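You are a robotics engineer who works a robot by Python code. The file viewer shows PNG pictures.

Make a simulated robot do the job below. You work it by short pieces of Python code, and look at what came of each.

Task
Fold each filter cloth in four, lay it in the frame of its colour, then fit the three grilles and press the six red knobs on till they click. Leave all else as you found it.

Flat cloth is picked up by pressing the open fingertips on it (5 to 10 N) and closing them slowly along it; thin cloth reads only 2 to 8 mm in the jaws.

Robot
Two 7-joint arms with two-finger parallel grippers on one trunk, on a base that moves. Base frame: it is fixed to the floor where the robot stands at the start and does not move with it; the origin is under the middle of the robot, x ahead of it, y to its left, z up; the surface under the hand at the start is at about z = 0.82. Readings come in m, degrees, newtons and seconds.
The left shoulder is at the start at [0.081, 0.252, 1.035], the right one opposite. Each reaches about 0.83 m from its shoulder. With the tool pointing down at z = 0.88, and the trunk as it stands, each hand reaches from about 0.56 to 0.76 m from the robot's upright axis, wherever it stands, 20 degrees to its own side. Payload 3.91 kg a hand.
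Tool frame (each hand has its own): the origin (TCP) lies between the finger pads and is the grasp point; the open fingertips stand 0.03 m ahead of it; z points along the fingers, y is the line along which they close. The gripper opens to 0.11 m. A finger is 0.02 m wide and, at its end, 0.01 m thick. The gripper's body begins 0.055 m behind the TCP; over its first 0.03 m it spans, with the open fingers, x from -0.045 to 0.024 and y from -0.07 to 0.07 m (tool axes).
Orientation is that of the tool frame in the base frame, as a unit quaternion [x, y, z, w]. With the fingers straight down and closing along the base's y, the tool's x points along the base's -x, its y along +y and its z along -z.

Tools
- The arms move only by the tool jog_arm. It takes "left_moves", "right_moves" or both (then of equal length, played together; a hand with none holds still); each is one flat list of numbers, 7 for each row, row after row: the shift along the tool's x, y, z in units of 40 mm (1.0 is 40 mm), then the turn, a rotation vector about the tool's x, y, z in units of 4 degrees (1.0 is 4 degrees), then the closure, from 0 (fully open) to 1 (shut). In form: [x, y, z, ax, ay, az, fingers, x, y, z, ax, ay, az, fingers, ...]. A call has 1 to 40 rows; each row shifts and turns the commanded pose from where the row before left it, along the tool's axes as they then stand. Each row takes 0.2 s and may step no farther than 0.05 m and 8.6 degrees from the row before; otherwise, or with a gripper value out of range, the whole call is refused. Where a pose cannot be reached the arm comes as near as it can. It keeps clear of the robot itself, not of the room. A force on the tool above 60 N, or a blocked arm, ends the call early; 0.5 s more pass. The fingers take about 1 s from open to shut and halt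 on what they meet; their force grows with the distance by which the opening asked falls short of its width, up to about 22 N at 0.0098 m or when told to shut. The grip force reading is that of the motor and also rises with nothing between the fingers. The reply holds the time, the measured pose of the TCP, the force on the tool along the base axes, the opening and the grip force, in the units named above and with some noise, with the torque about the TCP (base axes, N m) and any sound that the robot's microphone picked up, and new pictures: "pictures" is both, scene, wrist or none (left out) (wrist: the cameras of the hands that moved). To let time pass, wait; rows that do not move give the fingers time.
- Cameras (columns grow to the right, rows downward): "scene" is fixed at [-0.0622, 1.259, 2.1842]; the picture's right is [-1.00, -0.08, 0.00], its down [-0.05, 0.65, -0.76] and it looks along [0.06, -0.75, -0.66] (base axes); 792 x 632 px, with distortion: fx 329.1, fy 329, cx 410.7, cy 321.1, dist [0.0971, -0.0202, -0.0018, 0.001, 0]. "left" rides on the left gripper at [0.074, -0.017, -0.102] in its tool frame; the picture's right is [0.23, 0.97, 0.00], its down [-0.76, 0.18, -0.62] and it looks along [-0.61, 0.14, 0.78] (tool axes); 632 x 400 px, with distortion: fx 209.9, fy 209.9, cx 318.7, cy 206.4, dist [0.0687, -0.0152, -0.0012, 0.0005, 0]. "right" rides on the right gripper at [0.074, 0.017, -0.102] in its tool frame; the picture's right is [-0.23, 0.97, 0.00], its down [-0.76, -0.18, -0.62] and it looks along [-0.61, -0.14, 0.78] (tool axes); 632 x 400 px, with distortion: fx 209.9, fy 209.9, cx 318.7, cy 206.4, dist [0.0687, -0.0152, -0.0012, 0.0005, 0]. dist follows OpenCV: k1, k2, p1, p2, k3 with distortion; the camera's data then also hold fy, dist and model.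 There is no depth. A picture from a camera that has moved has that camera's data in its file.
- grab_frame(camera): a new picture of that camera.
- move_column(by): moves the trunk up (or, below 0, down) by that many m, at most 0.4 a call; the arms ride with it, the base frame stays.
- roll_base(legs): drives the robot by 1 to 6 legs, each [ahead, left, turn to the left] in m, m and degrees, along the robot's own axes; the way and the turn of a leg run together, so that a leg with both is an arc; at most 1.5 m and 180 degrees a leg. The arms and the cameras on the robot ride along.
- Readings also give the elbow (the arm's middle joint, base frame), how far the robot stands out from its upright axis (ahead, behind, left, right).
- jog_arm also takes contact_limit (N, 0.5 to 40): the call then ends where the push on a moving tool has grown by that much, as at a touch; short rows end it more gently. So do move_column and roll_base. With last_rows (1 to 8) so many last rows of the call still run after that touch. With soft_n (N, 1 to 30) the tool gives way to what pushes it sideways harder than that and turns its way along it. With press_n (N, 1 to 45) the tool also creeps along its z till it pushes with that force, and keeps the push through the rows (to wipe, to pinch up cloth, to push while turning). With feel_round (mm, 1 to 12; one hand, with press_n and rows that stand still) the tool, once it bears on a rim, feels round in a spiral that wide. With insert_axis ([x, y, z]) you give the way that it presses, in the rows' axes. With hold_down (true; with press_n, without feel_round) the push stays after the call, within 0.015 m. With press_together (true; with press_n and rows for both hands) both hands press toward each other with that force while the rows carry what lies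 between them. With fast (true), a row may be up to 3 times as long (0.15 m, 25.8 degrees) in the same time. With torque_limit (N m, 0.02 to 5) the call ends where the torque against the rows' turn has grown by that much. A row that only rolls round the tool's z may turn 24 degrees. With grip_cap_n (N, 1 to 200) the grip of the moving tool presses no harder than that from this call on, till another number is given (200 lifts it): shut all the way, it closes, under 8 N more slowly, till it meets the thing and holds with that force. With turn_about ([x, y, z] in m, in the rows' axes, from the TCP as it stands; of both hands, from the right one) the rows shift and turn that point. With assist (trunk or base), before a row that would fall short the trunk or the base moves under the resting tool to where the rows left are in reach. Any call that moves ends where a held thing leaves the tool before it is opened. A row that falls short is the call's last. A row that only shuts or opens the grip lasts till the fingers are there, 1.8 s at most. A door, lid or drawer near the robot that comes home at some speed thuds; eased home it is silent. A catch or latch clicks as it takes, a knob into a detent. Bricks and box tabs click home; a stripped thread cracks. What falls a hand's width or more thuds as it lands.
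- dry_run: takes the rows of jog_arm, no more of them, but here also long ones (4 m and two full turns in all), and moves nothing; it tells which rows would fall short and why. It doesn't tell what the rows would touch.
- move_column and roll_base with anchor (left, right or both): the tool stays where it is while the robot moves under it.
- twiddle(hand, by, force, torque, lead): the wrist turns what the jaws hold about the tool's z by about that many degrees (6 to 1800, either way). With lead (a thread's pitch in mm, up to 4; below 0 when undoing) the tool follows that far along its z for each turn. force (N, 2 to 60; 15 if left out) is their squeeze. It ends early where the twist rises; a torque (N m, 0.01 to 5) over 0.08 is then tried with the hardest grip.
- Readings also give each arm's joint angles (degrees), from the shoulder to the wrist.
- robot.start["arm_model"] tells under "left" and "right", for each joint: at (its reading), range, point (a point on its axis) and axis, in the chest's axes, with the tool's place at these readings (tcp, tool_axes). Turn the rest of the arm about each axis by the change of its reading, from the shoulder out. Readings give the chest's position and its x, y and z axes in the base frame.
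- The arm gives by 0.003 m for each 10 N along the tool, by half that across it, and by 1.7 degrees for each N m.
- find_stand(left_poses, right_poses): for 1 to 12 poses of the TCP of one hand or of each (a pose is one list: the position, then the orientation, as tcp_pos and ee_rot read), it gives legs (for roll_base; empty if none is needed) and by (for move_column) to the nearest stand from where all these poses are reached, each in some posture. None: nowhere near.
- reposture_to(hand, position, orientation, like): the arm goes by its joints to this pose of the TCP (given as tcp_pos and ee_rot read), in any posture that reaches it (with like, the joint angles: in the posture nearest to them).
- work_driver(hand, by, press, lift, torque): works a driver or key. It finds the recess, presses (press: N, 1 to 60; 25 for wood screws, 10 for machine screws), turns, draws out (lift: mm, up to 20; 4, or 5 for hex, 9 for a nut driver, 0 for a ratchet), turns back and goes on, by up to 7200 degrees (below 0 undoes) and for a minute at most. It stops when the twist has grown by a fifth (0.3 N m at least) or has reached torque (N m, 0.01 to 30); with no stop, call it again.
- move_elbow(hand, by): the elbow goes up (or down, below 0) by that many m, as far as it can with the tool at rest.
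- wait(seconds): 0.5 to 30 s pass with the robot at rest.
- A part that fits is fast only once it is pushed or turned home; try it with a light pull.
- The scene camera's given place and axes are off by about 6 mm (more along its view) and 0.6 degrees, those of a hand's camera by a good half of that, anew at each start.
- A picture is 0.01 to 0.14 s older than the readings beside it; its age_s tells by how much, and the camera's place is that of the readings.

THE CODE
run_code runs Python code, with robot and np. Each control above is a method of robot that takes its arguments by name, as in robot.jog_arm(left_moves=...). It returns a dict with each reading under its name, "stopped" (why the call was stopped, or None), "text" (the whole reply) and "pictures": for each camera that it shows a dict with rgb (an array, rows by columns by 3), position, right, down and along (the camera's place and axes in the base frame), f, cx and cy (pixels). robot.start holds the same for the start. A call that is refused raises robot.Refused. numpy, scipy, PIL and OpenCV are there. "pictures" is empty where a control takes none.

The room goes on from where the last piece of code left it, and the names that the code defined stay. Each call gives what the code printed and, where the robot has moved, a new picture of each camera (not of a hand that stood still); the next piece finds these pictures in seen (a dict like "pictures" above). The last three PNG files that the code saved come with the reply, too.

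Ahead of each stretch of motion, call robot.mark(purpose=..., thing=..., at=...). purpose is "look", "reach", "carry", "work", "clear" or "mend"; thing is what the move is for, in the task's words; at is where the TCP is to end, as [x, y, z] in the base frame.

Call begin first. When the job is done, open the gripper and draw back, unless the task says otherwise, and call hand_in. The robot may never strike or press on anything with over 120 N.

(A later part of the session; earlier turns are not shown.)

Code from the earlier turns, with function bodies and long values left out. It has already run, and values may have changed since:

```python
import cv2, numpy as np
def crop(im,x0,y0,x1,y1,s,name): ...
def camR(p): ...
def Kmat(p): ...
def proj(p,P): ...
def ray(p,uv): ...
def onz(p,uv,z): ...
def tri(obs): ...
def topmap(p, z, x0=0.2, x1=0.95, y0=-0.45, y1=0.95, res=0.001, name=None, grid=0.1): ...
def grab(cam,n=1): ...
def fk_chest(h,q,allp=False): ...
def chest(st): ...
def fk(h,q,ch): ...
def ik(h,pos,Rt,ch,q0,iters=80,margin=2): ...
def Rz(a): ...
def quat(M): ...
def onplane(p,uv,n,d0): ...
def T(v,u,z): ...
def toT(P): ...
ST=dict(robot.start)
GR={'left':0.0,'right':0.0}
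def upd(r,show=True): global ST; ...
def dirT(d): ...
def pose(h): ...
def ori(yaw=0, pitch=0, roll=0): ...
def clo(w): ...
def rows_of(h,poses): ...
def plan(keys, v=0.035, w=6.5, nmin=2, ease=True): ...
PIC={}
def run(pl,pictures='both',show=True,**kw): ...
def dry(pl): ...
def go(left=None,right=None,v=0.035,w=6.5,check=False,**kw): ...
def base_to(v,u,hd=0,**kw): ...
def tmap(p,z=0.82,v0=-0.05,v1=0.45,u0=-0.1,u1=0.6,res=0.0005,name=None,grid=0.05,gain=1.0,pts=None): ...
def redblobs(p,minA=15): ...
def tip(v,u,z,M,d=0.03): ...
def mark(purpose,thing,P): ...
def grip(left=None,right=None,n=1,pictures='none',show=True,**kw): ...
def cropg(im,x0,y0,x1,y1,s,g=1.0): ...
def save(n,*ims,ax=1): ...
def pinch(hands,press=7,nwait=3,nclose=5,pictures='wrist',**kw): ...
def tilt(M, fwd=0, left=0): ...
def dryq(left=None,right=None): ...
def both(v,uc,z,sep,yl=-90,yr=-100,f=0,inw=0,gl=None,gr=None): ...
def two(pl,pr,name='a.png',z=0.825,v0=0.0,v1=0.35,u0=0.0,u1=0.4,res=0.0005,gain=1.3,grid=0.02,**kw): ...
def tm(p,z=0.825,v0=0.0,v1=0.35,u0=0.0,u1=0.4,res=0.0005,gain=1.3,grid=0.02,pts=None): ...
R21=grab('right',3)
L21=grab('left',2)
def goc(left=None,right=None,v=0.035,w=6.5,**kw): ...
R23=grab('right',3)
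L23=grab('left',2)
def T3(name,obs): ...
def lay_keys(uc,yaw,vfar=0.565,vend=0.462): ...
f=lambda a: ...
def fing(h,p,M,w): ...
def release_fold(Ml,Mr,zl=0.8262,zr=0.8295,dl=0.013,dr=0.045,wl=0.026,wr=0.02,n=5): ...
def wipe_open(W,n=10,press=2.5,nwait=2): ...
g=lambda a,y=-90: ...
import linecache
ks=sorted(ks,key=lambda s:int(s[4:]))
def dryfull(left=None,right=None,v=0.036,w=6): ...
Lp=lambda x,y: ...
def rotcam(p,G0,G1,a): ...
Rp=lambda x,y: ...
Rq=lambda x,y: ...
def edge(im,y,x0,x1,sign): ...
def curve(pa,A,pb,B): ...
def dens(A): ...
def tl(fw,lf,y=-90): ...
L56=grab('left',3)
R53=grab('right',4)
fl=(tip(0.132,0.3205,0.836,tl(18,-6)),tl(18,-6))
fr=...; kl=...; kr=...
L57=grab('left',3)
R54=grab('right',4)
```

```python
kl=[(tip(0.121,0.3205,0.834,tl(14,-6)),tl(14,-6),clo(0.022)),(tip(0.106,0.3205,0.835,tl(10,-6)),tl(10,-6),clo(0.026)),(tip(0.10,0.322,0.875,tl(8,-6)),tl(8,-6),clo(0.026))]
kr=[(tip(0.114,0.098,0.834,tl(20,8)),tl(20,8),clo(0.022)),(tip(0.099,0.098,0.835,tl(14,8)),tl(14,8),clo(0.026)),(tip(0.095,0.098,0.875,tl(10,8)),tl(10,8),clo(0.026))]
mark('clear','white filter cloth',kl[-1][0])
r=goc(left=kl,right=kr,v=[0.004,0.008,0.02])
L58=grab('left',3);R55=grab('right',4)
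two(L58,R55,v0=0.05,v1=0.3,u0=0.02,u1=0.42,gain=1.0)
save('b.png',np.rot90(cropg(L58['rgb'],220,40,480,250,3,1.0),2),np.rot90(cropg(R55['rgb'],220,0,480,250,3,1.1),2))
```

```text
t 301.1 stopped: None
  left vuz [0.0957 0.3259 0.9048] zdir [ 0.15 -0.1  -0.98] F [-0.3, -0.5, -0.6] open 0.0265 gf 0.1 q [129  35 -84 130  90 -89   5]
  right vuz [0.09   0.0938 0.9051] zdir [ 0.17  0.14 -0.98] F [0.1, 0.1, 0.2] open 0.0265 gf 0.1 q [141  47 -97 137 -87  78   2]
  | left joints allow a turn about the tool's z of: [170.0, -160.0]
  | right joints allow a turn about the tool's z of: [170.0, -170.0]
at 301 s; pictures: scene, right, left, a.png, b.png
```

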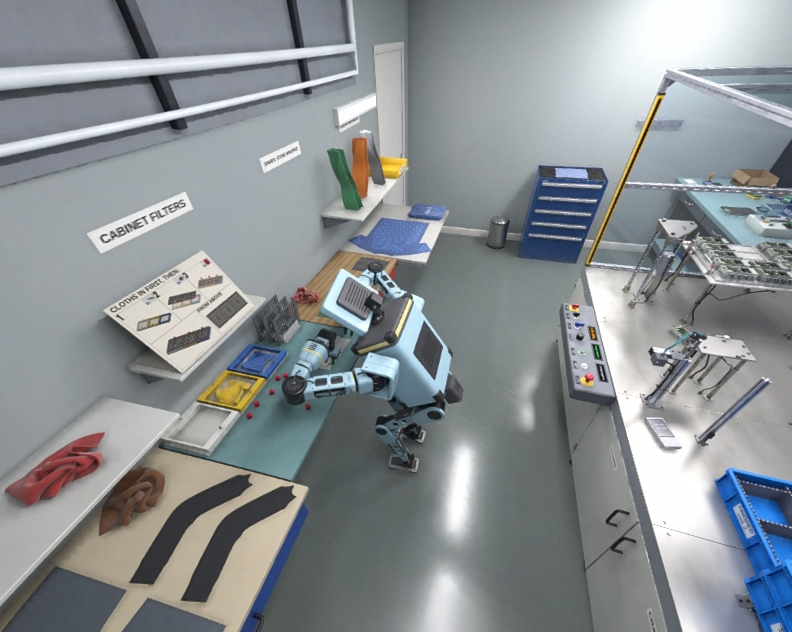

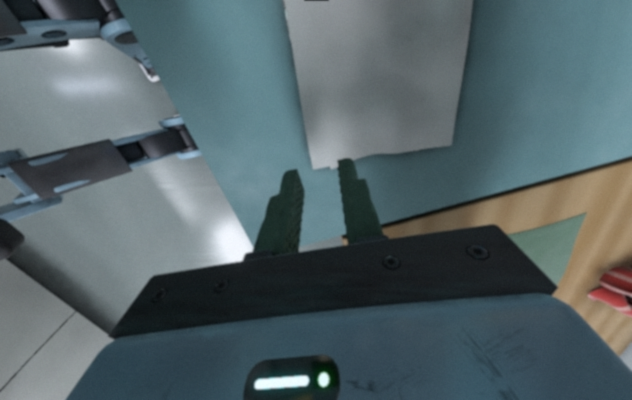

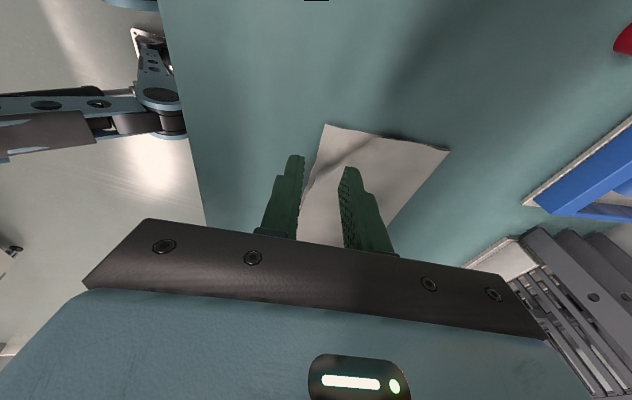

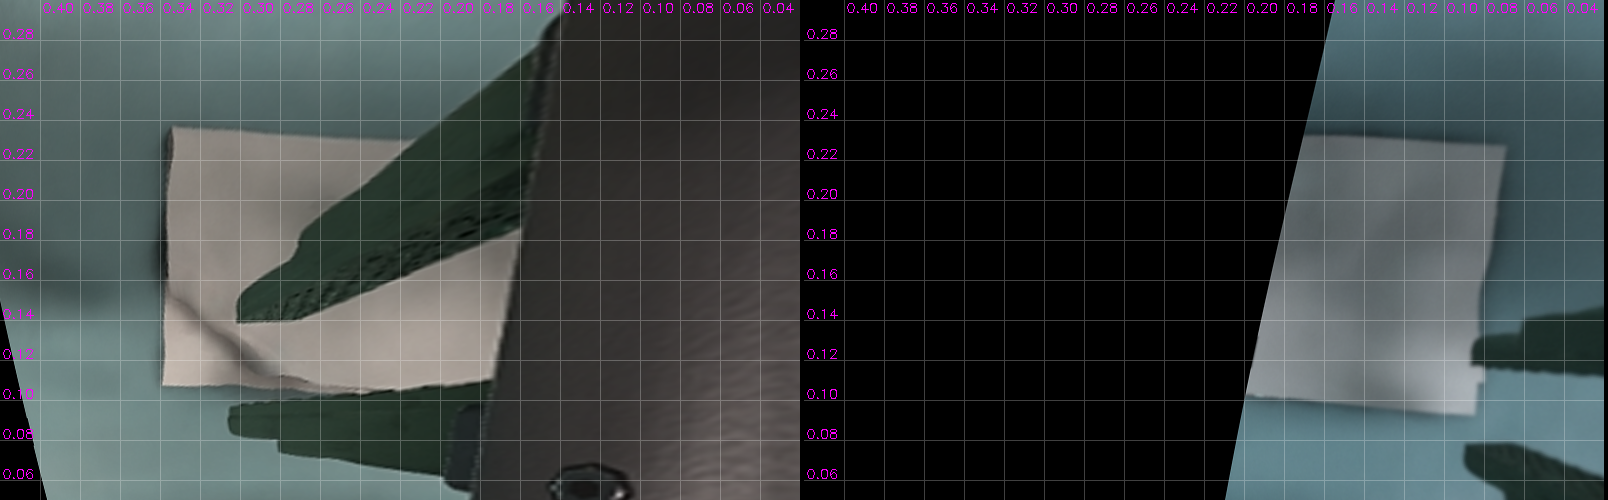

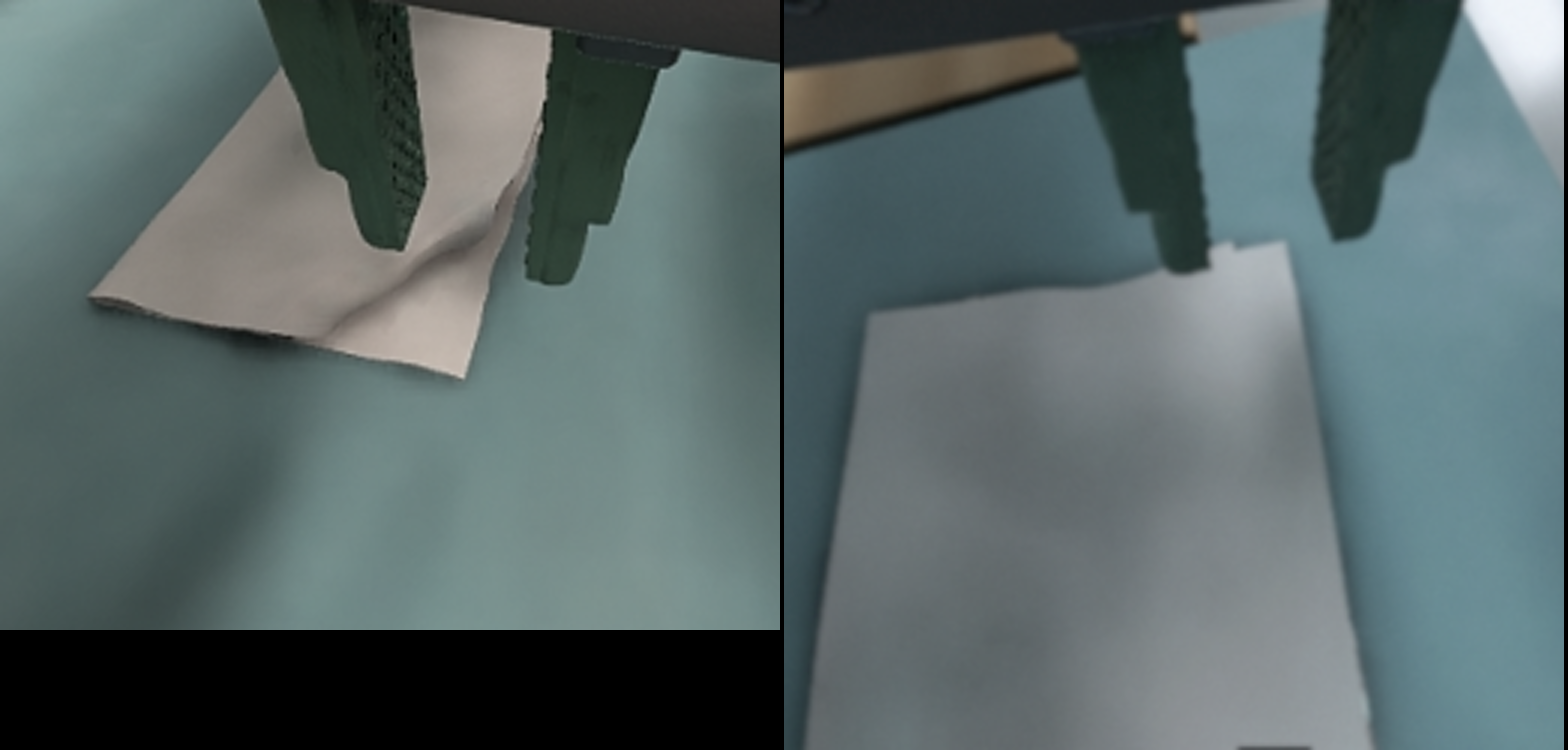

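```python
L58=grab('left',12)
def enh(im,x0,y0,x1,y1,s):
    c=cv2.resize(im[y0:y1,x0:x1].astype(np.float32),None,fx=s,fy=s,interpolation=cv2.INTER_CUBIC)
    return np.clip((c-70)*2.0,0,255).astype(np.uint8)
save('a.png',np.rot90(enh(L58['rgb'],290,110,420,240,8),2))
save('b.png',np.rot90(enh(L57['rgb'],270,125,380,220,7),2),np.rot90(enh(L56['rgb'],280,95,380,190,7),2))
```

```text
at 301 s; pictures: a.png, b.png
```

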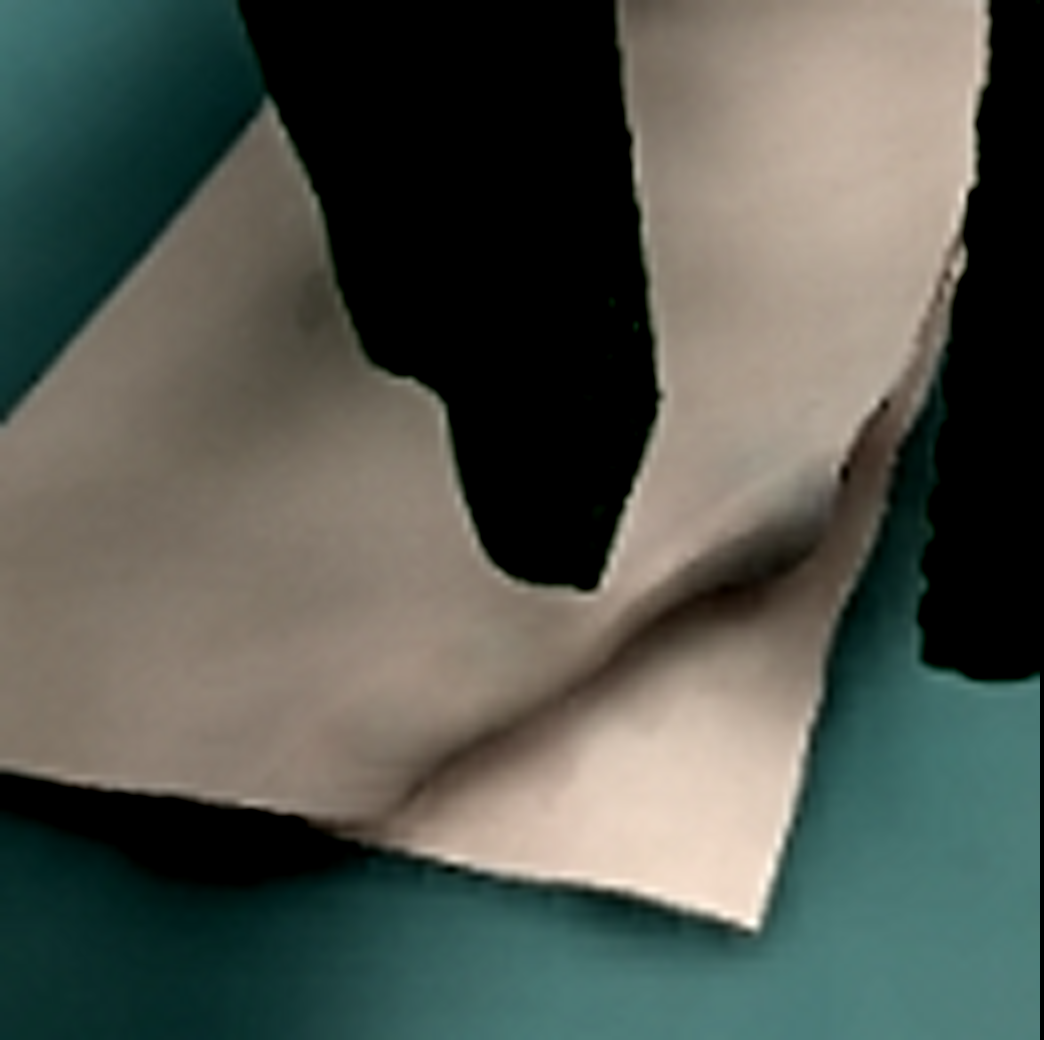

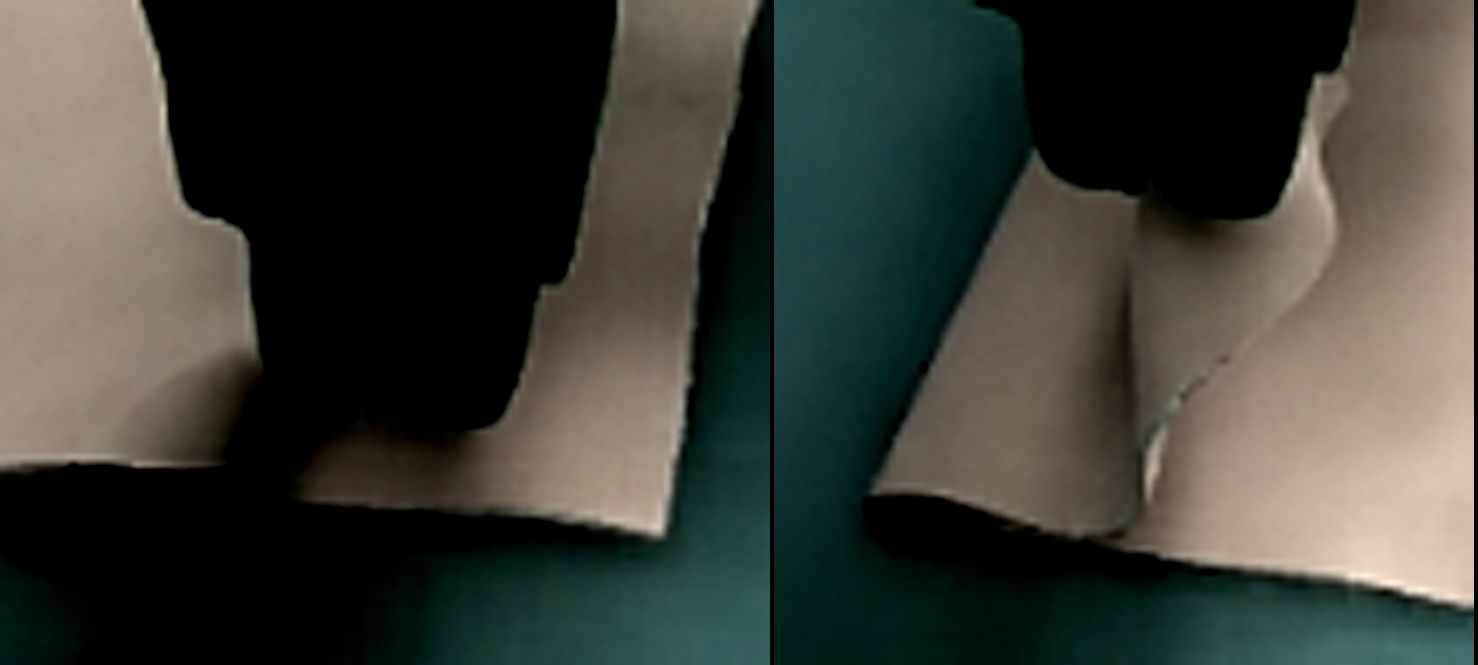

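```python
nn=np.array([0.77,-0.64]); Ff=np.array([0.130,0.307])
Mk=tilt(ori(-130),-2.3,1.9)
c=Ff+0.0085*nn
P=tip(c[0],c[1],0.829,Mk)
mark('mend','white filter cloth, tucked corner',P)
r=goc(left=[(tip(c[0]-0.002,c[1]+0.002,0.856,Mk),Mk,clo(0.0265)),(P,Mk)],v=[0.02,0.012])
L59=grab('left',4);R56=grab('right',4)
save('a.png',np.rot90(cropg(L59['rgb'],240,80,420,240,5,0.8),2))
```

```text
t 303.7 stopped: None
  left vuz [0.1373 0.3003 0.8581] zdir [-0.04  0.03 -1.  ] F [-0.3, -0.5, -0.6] open 0.0265 gf 0.0 q [124  24 -89 111  93 -93 -44]
  right vuz [0.0901 0.0939 0.905 ] zdir [ 0.17  0.14 -0.98] F [0.1, 0.1, 0.1] open 0.0265 gf 0.0 q [141  47 -97 138 -87  78   2]
  | left joints allow a turn about the tool's z of: [120.0, -220.0]
at 304 s; pictures: scene, left, a.png
```

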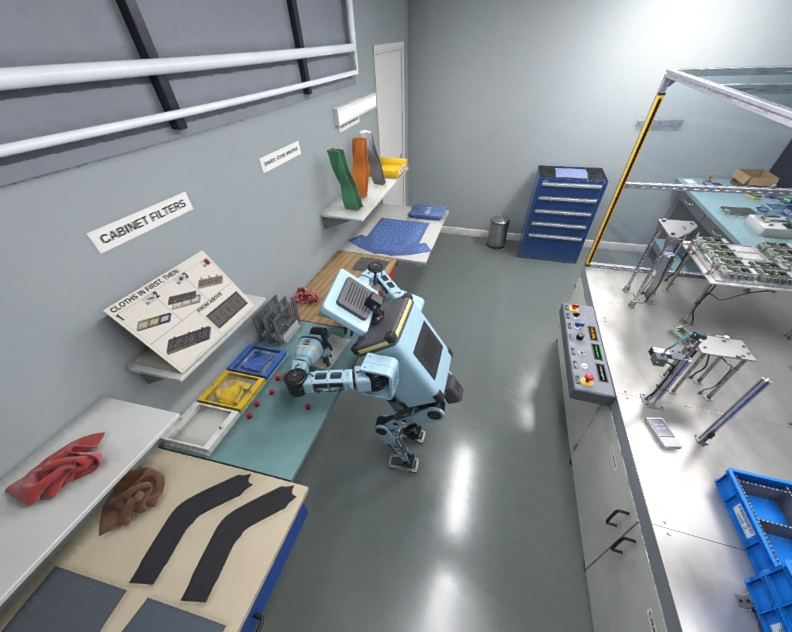

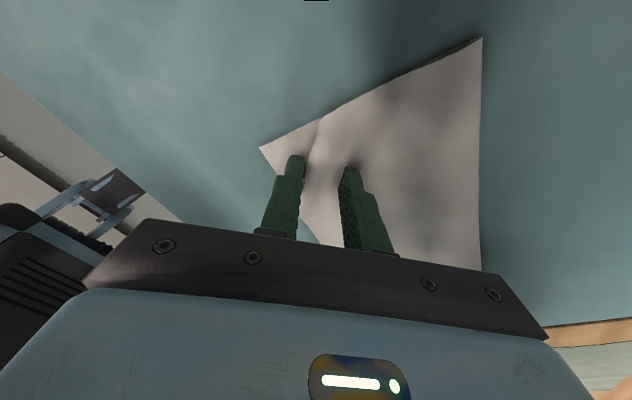

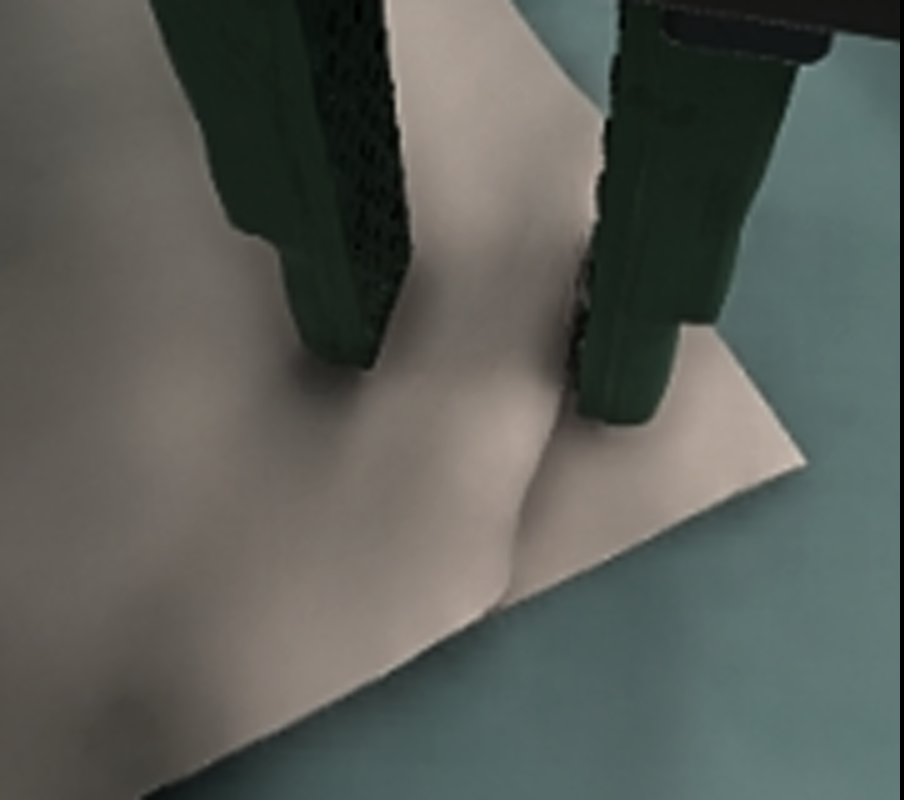

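```python
mark('mend','white filter cloth, tucked corner',tip(0.146,0.294,0.852,Mk))
r=wipe_open({'left':0.0},n=5,press=2.2,nwait=2)
a=np.rot90(cropg(PIC['left']['rgb'],240,80,420,240,4,0.8),2)
r=grip(left=1.0,show=False)
p,M=pose('left'); t=toT(p+0.03*M[:,2]); print(t,ST['left_opening'])
r=goc(left=[(tip(t[0]+0.003,t[1]-0.002,0.852,Mk),Mk)],v=0.012)
L60=grab('left',4);R56=grab('right',4)
save('a.png',a,np.rot90(cropg(L60['rgb'],240,80,420,240,4,0.8),2))
```

```text
t 305.4 stopped: None
  left vuz [0.1474 0.2918 0.8564] zdir [-0.04  0.04 -1.  ] F [-0.4, 0.4, 3.7] open 0.0024 gf 18.7 q [124  22 -89 108  93 -93 -46]
  right vuz [0.0899 0.0939 0.9051] zdir [ 0.17  0.14 -0.98] F [0.2, 0.0, 0.3] open 0.0265 gf 0.1 q [141  47 -97 138 -87  78   2]
  | left joints allow a turn about the tool's z of: [120.0, -220.0]
[0.1462 0.2929 0.8264] 0.0024
t 307.0 stopped: None
  left vuz [0.1504 0.2896 0.8801] zdir [-0.04  0.03 -1.  ] F [-0.4, -0.4, -0.8] open 0.0024 gf 18.3 q [126  22 -87 107  95 -96 -46]
  right vuz [0.0901 0.0939 0.9051] zdir [ 0.17  0.14 -0.98] F [0.2, 0.0, 0.2] open 0.0265 gf 0.1 q [141  47 -97 138 -87  78   2]
  | left joints allow a turn about the tool's z of: [120.0, -220.0]
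at 307 s; pictures: scene, left, a.png
```

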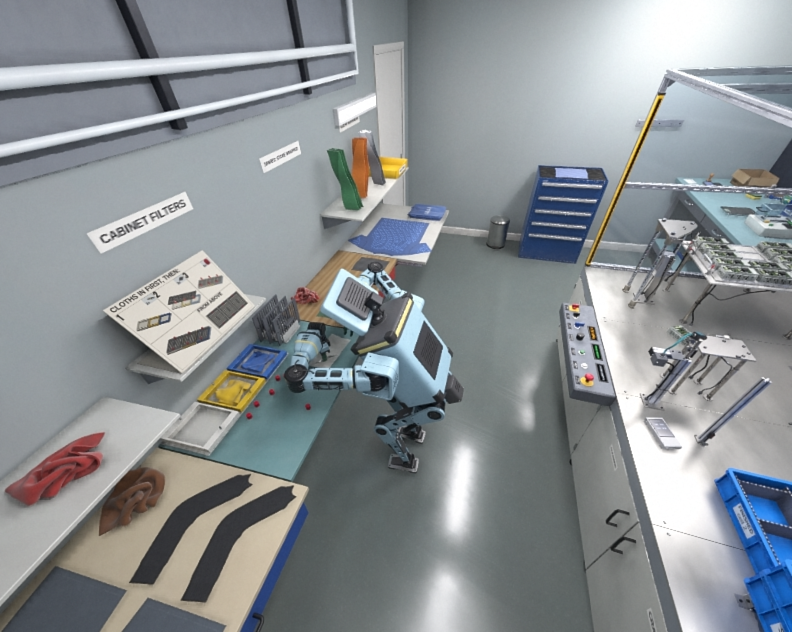

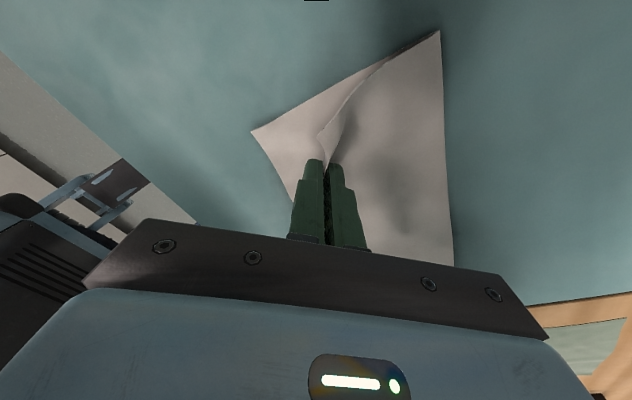

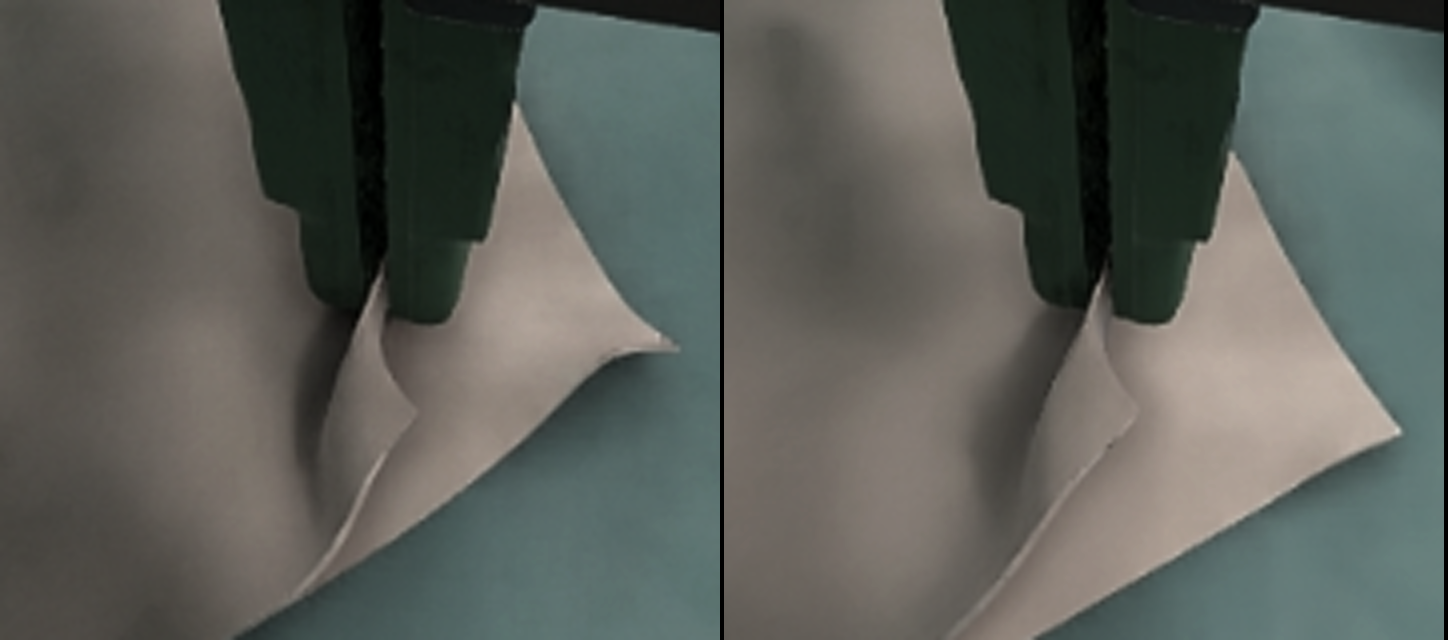

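```python
p,M=pose('left'); t=toT(p+0.03*M[:,2])
c=t[:2]+0.04*nn
Mk2=tilt(ori(-130),-7,6)
mark('mend','white filter cloth, tucked corner',tip(c[0],c[1],0.85,Mk2))
r=goc(left=[(tip(t[0]+0.015*nn[0],t[1]+0.015*nn[1],0.860,Mk),Mk),(tip(c[0],c[1],0.852,Mk2),Mk2)],v=0.012)
L61=grab('left',6)
save('a.png',np.rot90(cropg(L61['rgb'],220,60,420,240,5,0.8),2))
```

```text
t 308.5 stopped: None
  left vuz [0.1841 0.2621 0.8813] zdir [-0.12  0.1  -0.99] F [-0.4, -0.5, -0.3] open 0.0024 gf 18.4 q [ 126   13  -88   91   98 -100  -52]
  right vuz [0.0901 0.0937 0.905 ] zdir [ 0.17  0.14 -0.98] F [0.1, 0.1, 0.3] open 0.0265 gf 0.0 q [141  47 -97 138 -87  78   2]
  | left joints allow a turn about the tool's z of: [120.0, -230.0]
at 309 s; pictures: scene, left, a.png
```

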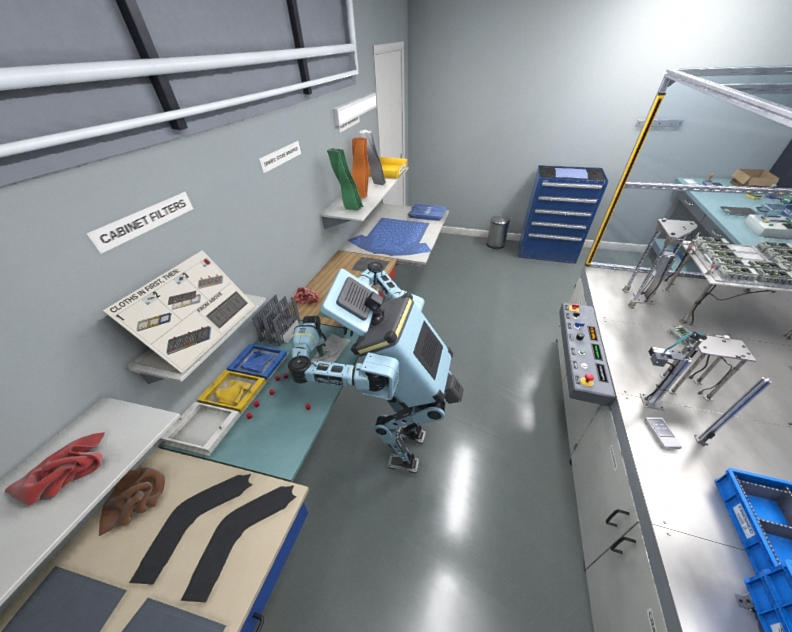

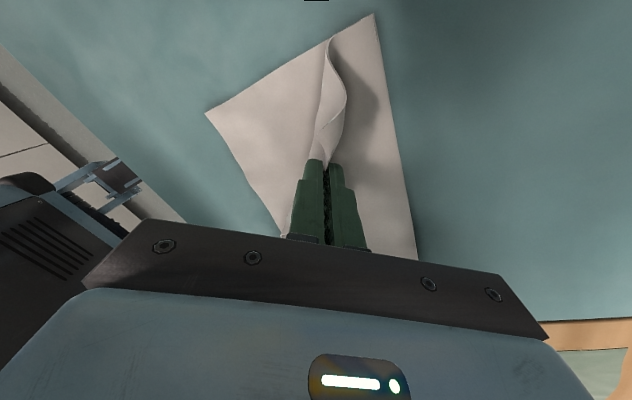

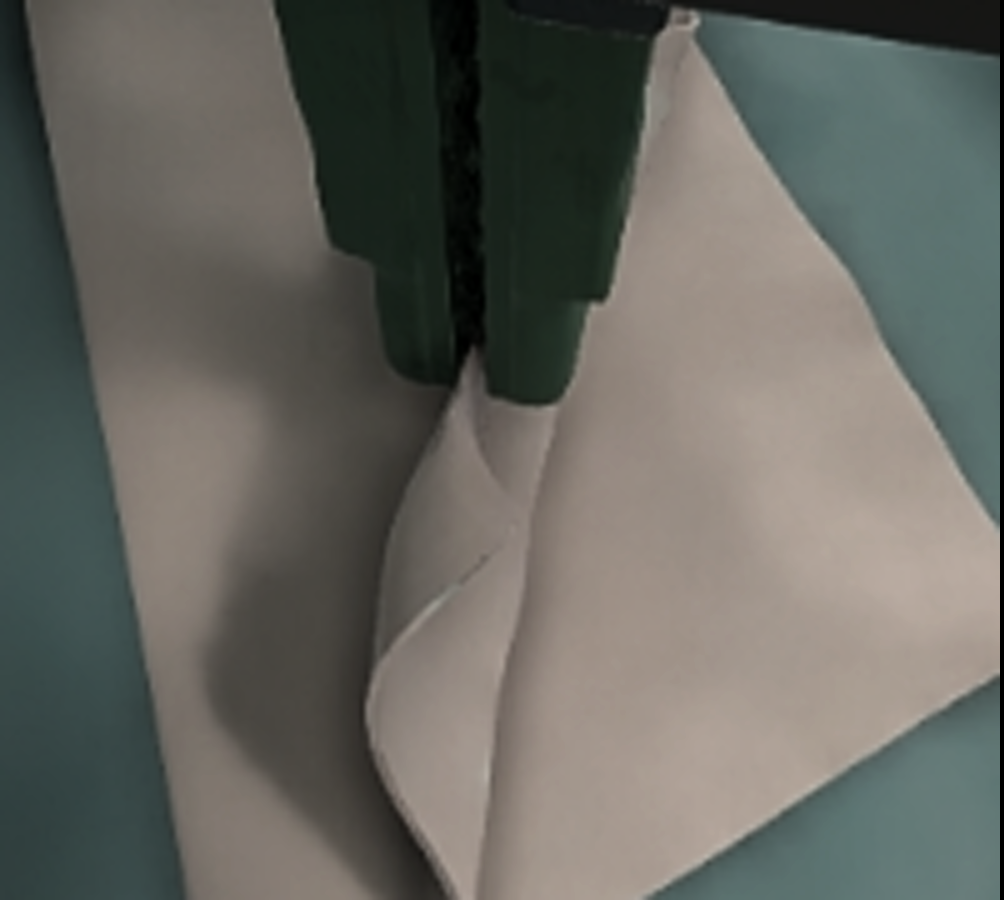

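```python
L61=grab('left',16)
c=cv2.resize(L61['rgb'][25:180,290:370].astype(np.float32),None,fx=7,fy=7,interpolation=cv2.INTER_CUBIC)
save('a.png',np.rot90(np.clip((c-90)*2.6,0,255).astype(np.uint8),2))
print('cam',toT(L61['position']))
for nm,uv in(('farfold',(374,13)),('foot',(331,38)),('m',(333,66)),('bend',(346,100)),('tip',(317,134)),('mouth',(325,166))):
    print(nm,[np.round(toT(onz(L61,[uv],z)[0]),3) for z in(0.826,0.838,0.85,0.862)])
```

```text
cam [0.2307 0.3197 0.9834]
farfold [array([0.241, 0.329, 0.826]), array([0.24 , 0.329, 0.838]), array([0.24 , 0.328, 0.85 ]), array([0.239, 0.327, 0.862])]
foot [array([0.217, 0.331, 0.826]), array([0.218, 0.33 , 0.838]), array([0.219, 0.329, 0.85 ]), array([0.22 , 0.328, 0.862])]
m [array([0.213, 0.318, 0.826]), array([0.214, 0.319, 0.838]), array([0.215, 0.319, 0.85 ]), array([0.217, 0.319, 0.862])]
bend [array([0.213, 0.298, 0.826]), array([0.214, 0.3  , 0.838]), array([0.216, 0.301, 0.85 ]), array([0.217, 0.303, 0.862])]
tip [array([0.185, 0.286, 0.826]), array([0.189, 0.289, 0.838]), array([0.192, 0.291, 0.85 ]), array([0.196, 0.294, 0.862])]
mouth [array([0.18 , 0.261, 0.826]), array([0.184, 0.265, 0.838]), array([0.188, 0.27 , 0.85 ]), array([0.192, 0.274, 0.862])]
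at 309 s; pictures: a.png
```

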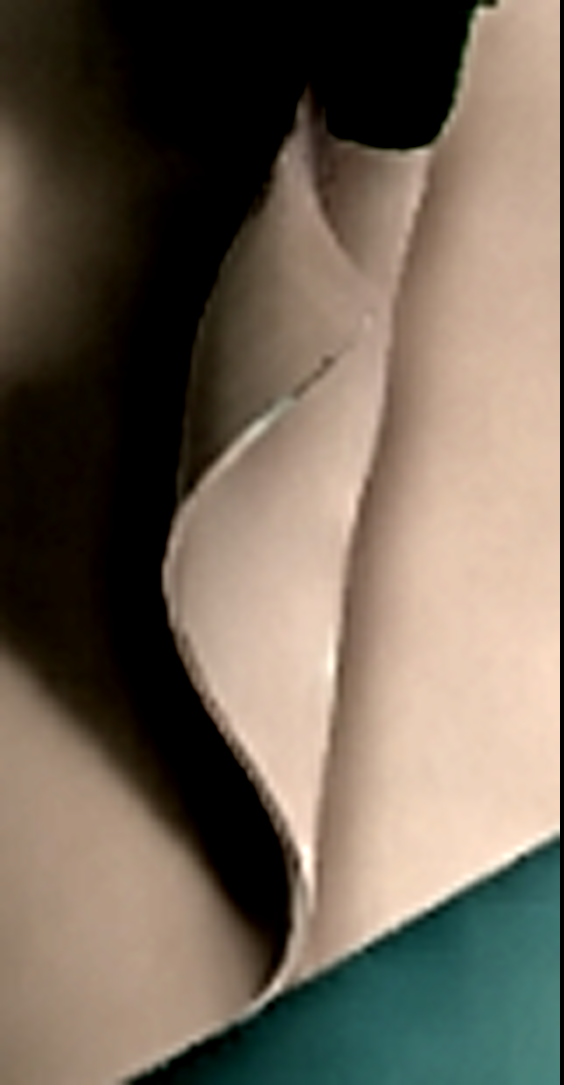

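```python
p,M=pose('left'); t=toT(p+0.03*M[:,2])
c=t[:2]+np.array([0.014,-0.026])
Mk=ori(-130)
mark('mend','white filter cloth, tucked corner',tip(c[0],c[1],0.87,Mk))
r=goc(left=[(tip(c[0]-0.003,c[1]+0.006,0.843,Mk),Mk),(tip(c[0],c[1],0.8335,Mk),Mk)],v=0.012,show=False,pictures='none')
r=grip(left=clo(0.03),show=False)
r=goc(left=[(tip(c[0]-0.005,c[1]+0.005,0.868,Mk),Mk)],v=0.02)
L62=grab('left',10)
save('a.png',np.rot90(cropg(L62['rgb'],220,30,420,230,5,0.7),2),tm(L62,z=0.832,v0=0.09,v1=0.26,u0=0.18,u1=0.35,res=0.0002,gain=1.0,grid=0.01))
```

```text
t 316.4 stopped: None
  left vuz [0.1893 0.2444 0.8975] zdir [-0.  0. -1.] F [-0.1, -0.4, -1.2] open 0.0306 gf 0.1 q [126  14 -86  95  93 -95 -50]
  right vuz [0.0901 0.0939 0.905 ] zdir [ 0.17  0.14 -0.98] F [0.1, 0.1, 0.2] open 0.0265 gf 0.1 q [141  47 -97 138 -88  78   2]
  | left joints allow a turn about the tool's z of: [120.0, -220.0]
at 316 s; pictures: scene, left, a.png
```

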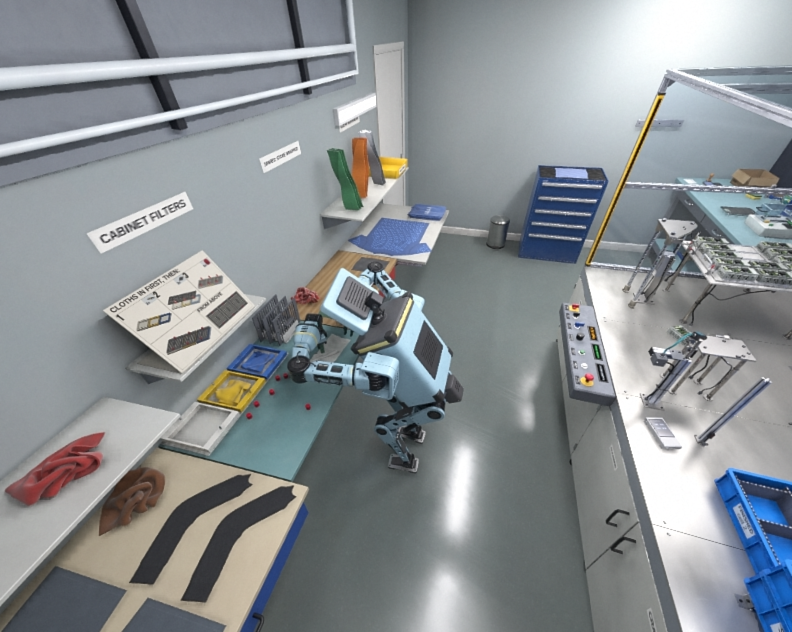

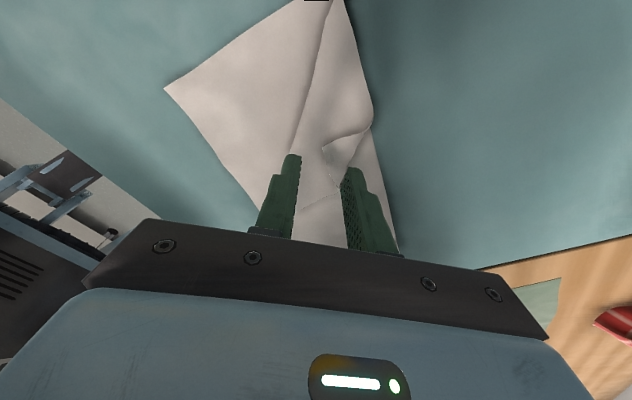

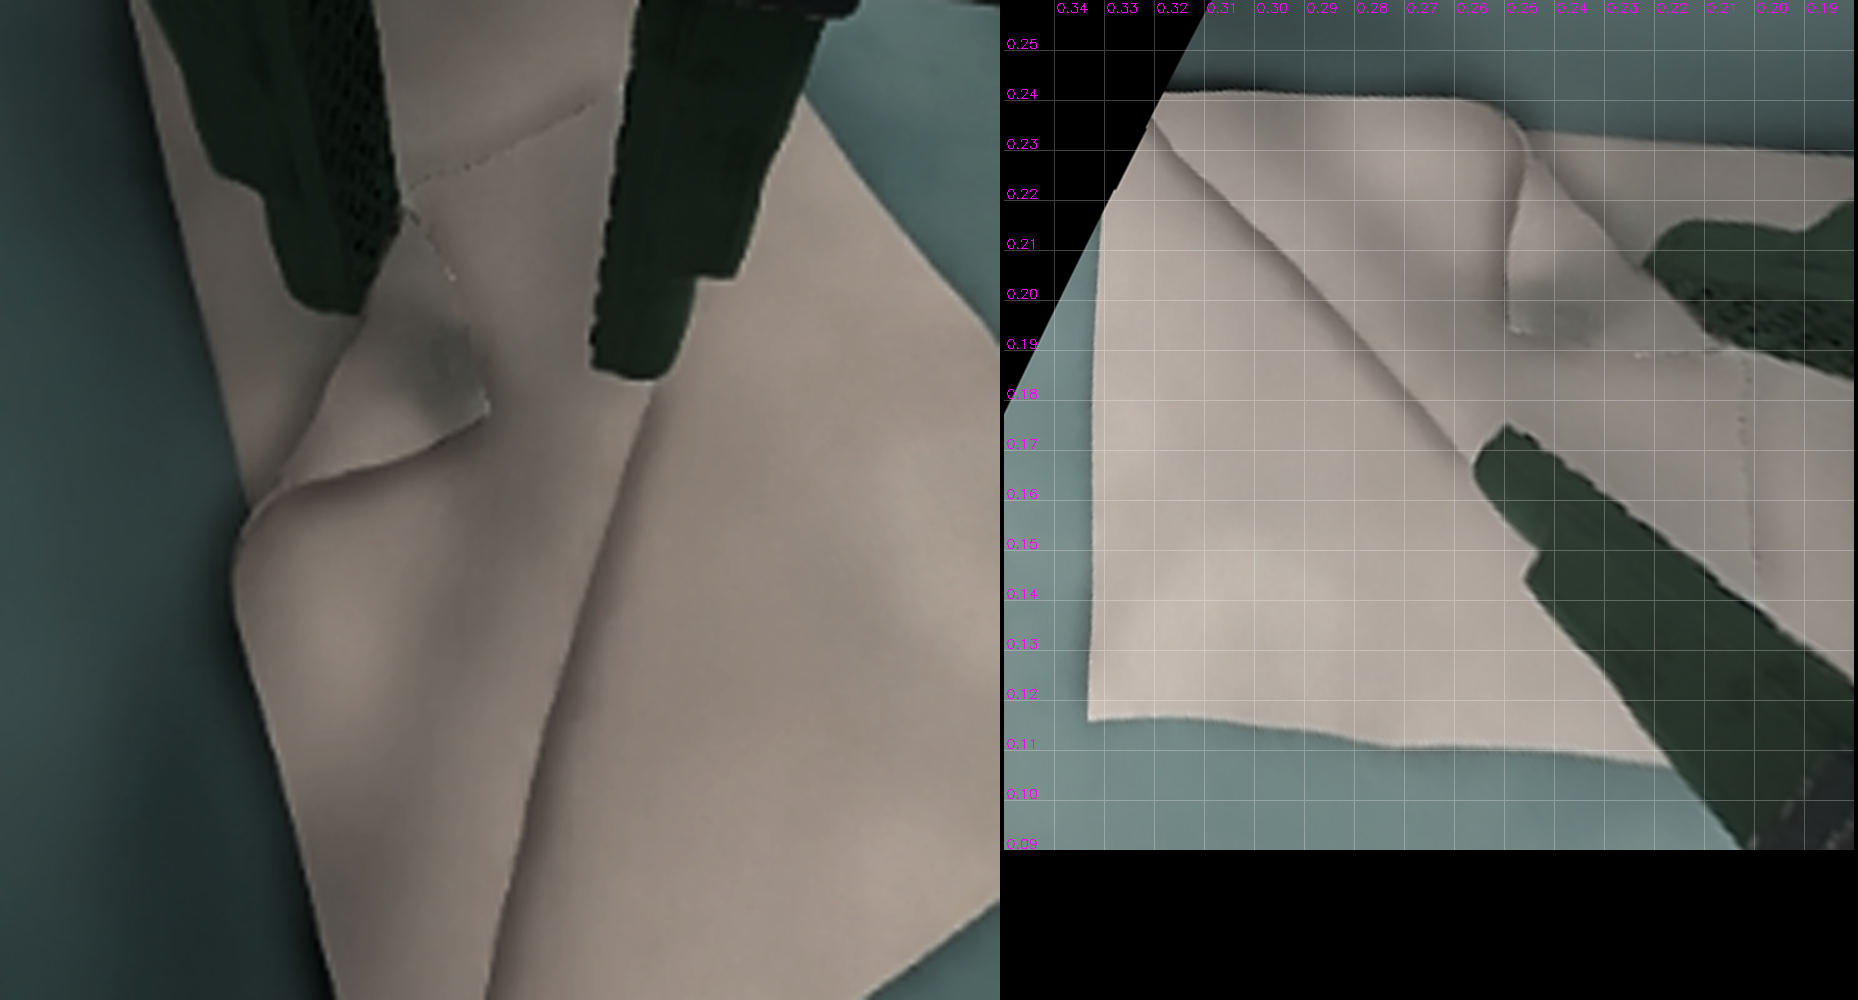

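```python
yy=np.array([0.685,-0.728]); Cc=np.array([0.194,0.249])
Mk=tilt(ori(-136.7),3*yy[0],3*yy[1])
w0=0.0265
c=Cc+(0.011+w0/2)*yy
mark('mend','white filter cloth, tucked corner',tip(c[0],c[1],0.828,Mk))
r=goc(left=[(tip(c[0],c[1],0.85,Mk),Mk,clo(w0)),(tip(c[0],c[1],0.8295,Mk),Mk,clo(w0))],v=[0.02,0.012],pictures='wrist')
a=np.rot90(cropg(PIC['left']['rgb'],240,80,420,240,4,0.7),2)
def close_to(h,side,press=2.2,n=5,nwait=2):
    w=ST[h+'_opening']; rows=[0,0,0,0,0,0,GR[h]]*nwait
    for i in range(n): rows+=[0,side*w/n/2/0.04,0,0,0,0,clo(w*(1-(i+1)/n))]
    rows+=[0,0,0,0,0,0,1.0]
    r=robot.jog_arm(pictures='wrist',press_n=press,**{h+'_moves':[float(x) for x in rows]}); GR[h]=1.0; PIC.update(r['pictures']); return upd(r)
r=close_to('left',-1)
save('a.png',a,np.rot90(cropg(PIC['left']['rgb'],240,80,420,240,4,0.7),2))
```

```text
t 317.8 stopped: None
  left vuz [0.21   0.2325 0.8596] zdir [ 0.04 -0.05 -1.  ] F [-0.2, -0.4, -0.7] open 0.0265 gf 0.1 q [122  13 -87  92  87 -90 -59]
  right vuz [0.0901 0.0939 0.9051] zdir [ 0.17  0.14 -0.98] F [0.0, -0.1, 0.0] open 0.0265 gf 0.1 q [141  47 -97 138 -88  78   2]
  | left joints allow a turn about the tool's z of: [110.0, -230.0]
t 319.8 stopped: None
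  left vuz [0.2004 0.2417 0.8576] zdir [ 0.04 -0.05 -1.  ] F [-0.3, -1.3, 2.0] open 0.0024 gf 21.9 q [122  15 -87  96  87 -90 -58]
  right vuz [0.09   0.0938 0.905 ] zdir [ 0.17  0.14 -0.98] F [-0.1, -0.3, 0.1] open 0.0265 gf 0.1 q [141  47 -97 138 -88  78   2]
  | left joints allow a turn about the tool's z of: [110.0, -230.0]
at 320 s; pictures: scene, left, a.png
```

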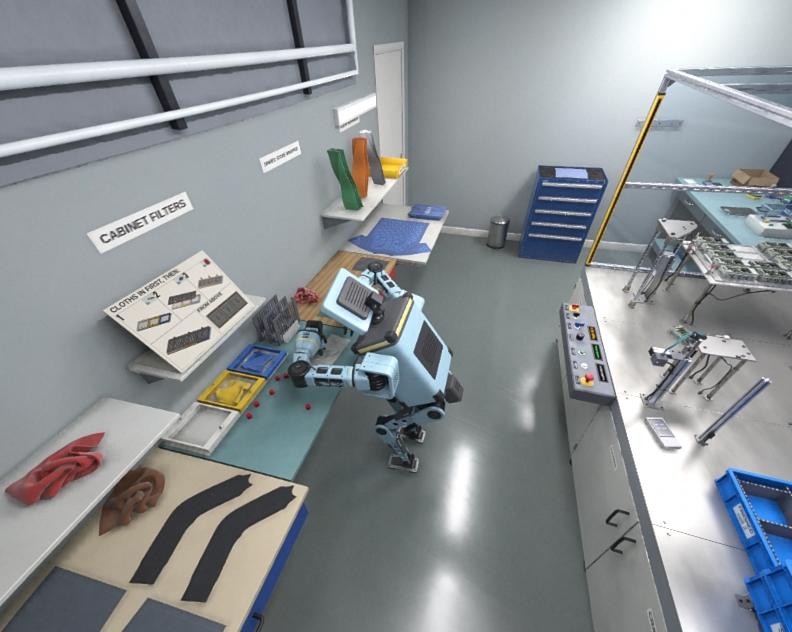

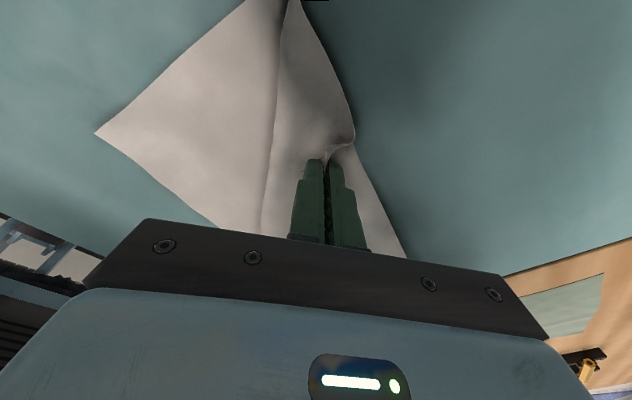

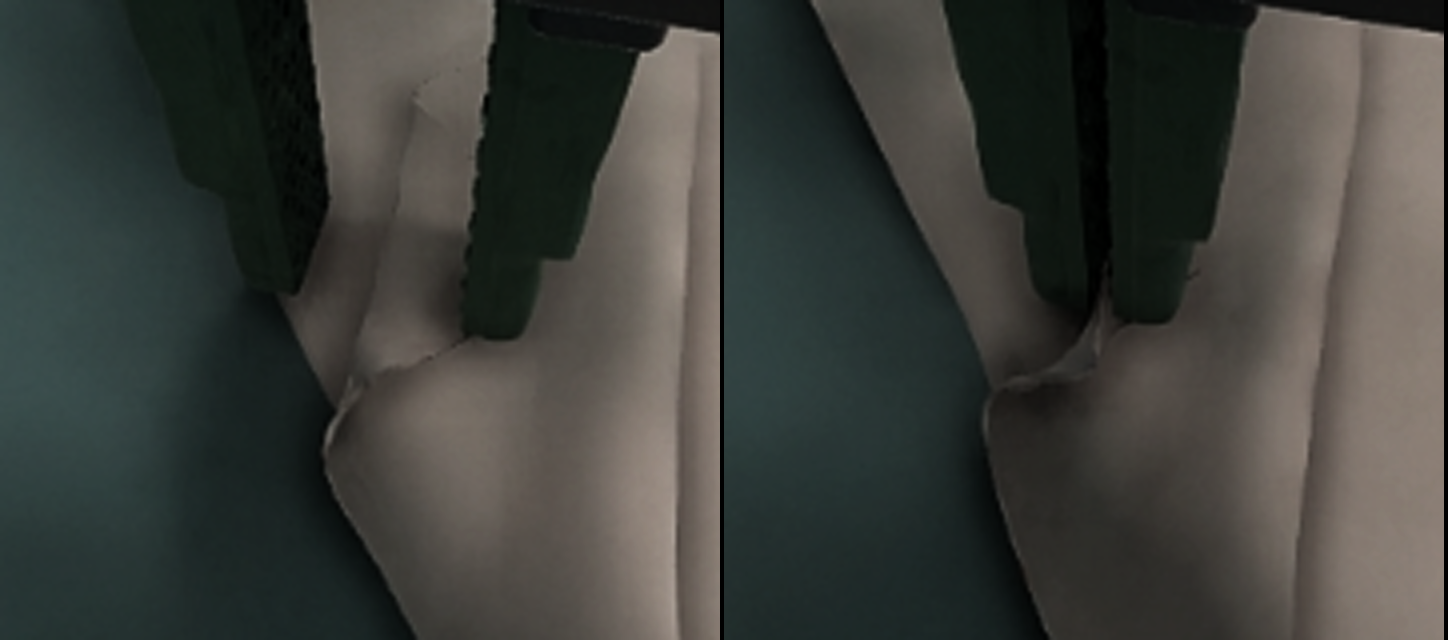

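```python
Mk=tilt(ori(-136.7),-5*yy[0],-5*yy[1])
mark('mend','white filter cloth, tucked corner',tip(0.146,0.30,0.836,Mk))
r=goc(left=[(tip(0.188,0.255,0.852,Mk),Mk),(tip(0.16,0.285,0.853,Mk),Mk),(tip(0.145,0.301,0.837,Mk),Mk)],v=0.016)
L63=grab('left',8)
save('a.png',np.rot90(cropg(L63['rgb'],220,30,460,230,4,0.7),2),tm(L63,z=0.828,v0=0.09,v1=0.26,u0=0.19,u1=0.36,res=0.0002,gain=1.0,grid=0.01))
```

```text
t 321.7 stopped: None
  left vuz [0.1465 0.2996 0.8661] zdir [-0.06  0.06 -1.  ] F [-0.2, -0.4, -0.8] open 0.0024 gf 21.9 q [123  23 -86 107  93 -98 -53]
  right vuz [0.0901 0.0939 0.905 ] zdir [ 0.17  0.14 -0.98] F [0.1, -0.2, 0.1] open 0.0265 gf 0.0 q [141  47 -97 138 -88  78   2]
  | left joints allow a turn about the tool's z of: [120.0, -220.0]
at 322 s; pictures: scene, left, a.png
```

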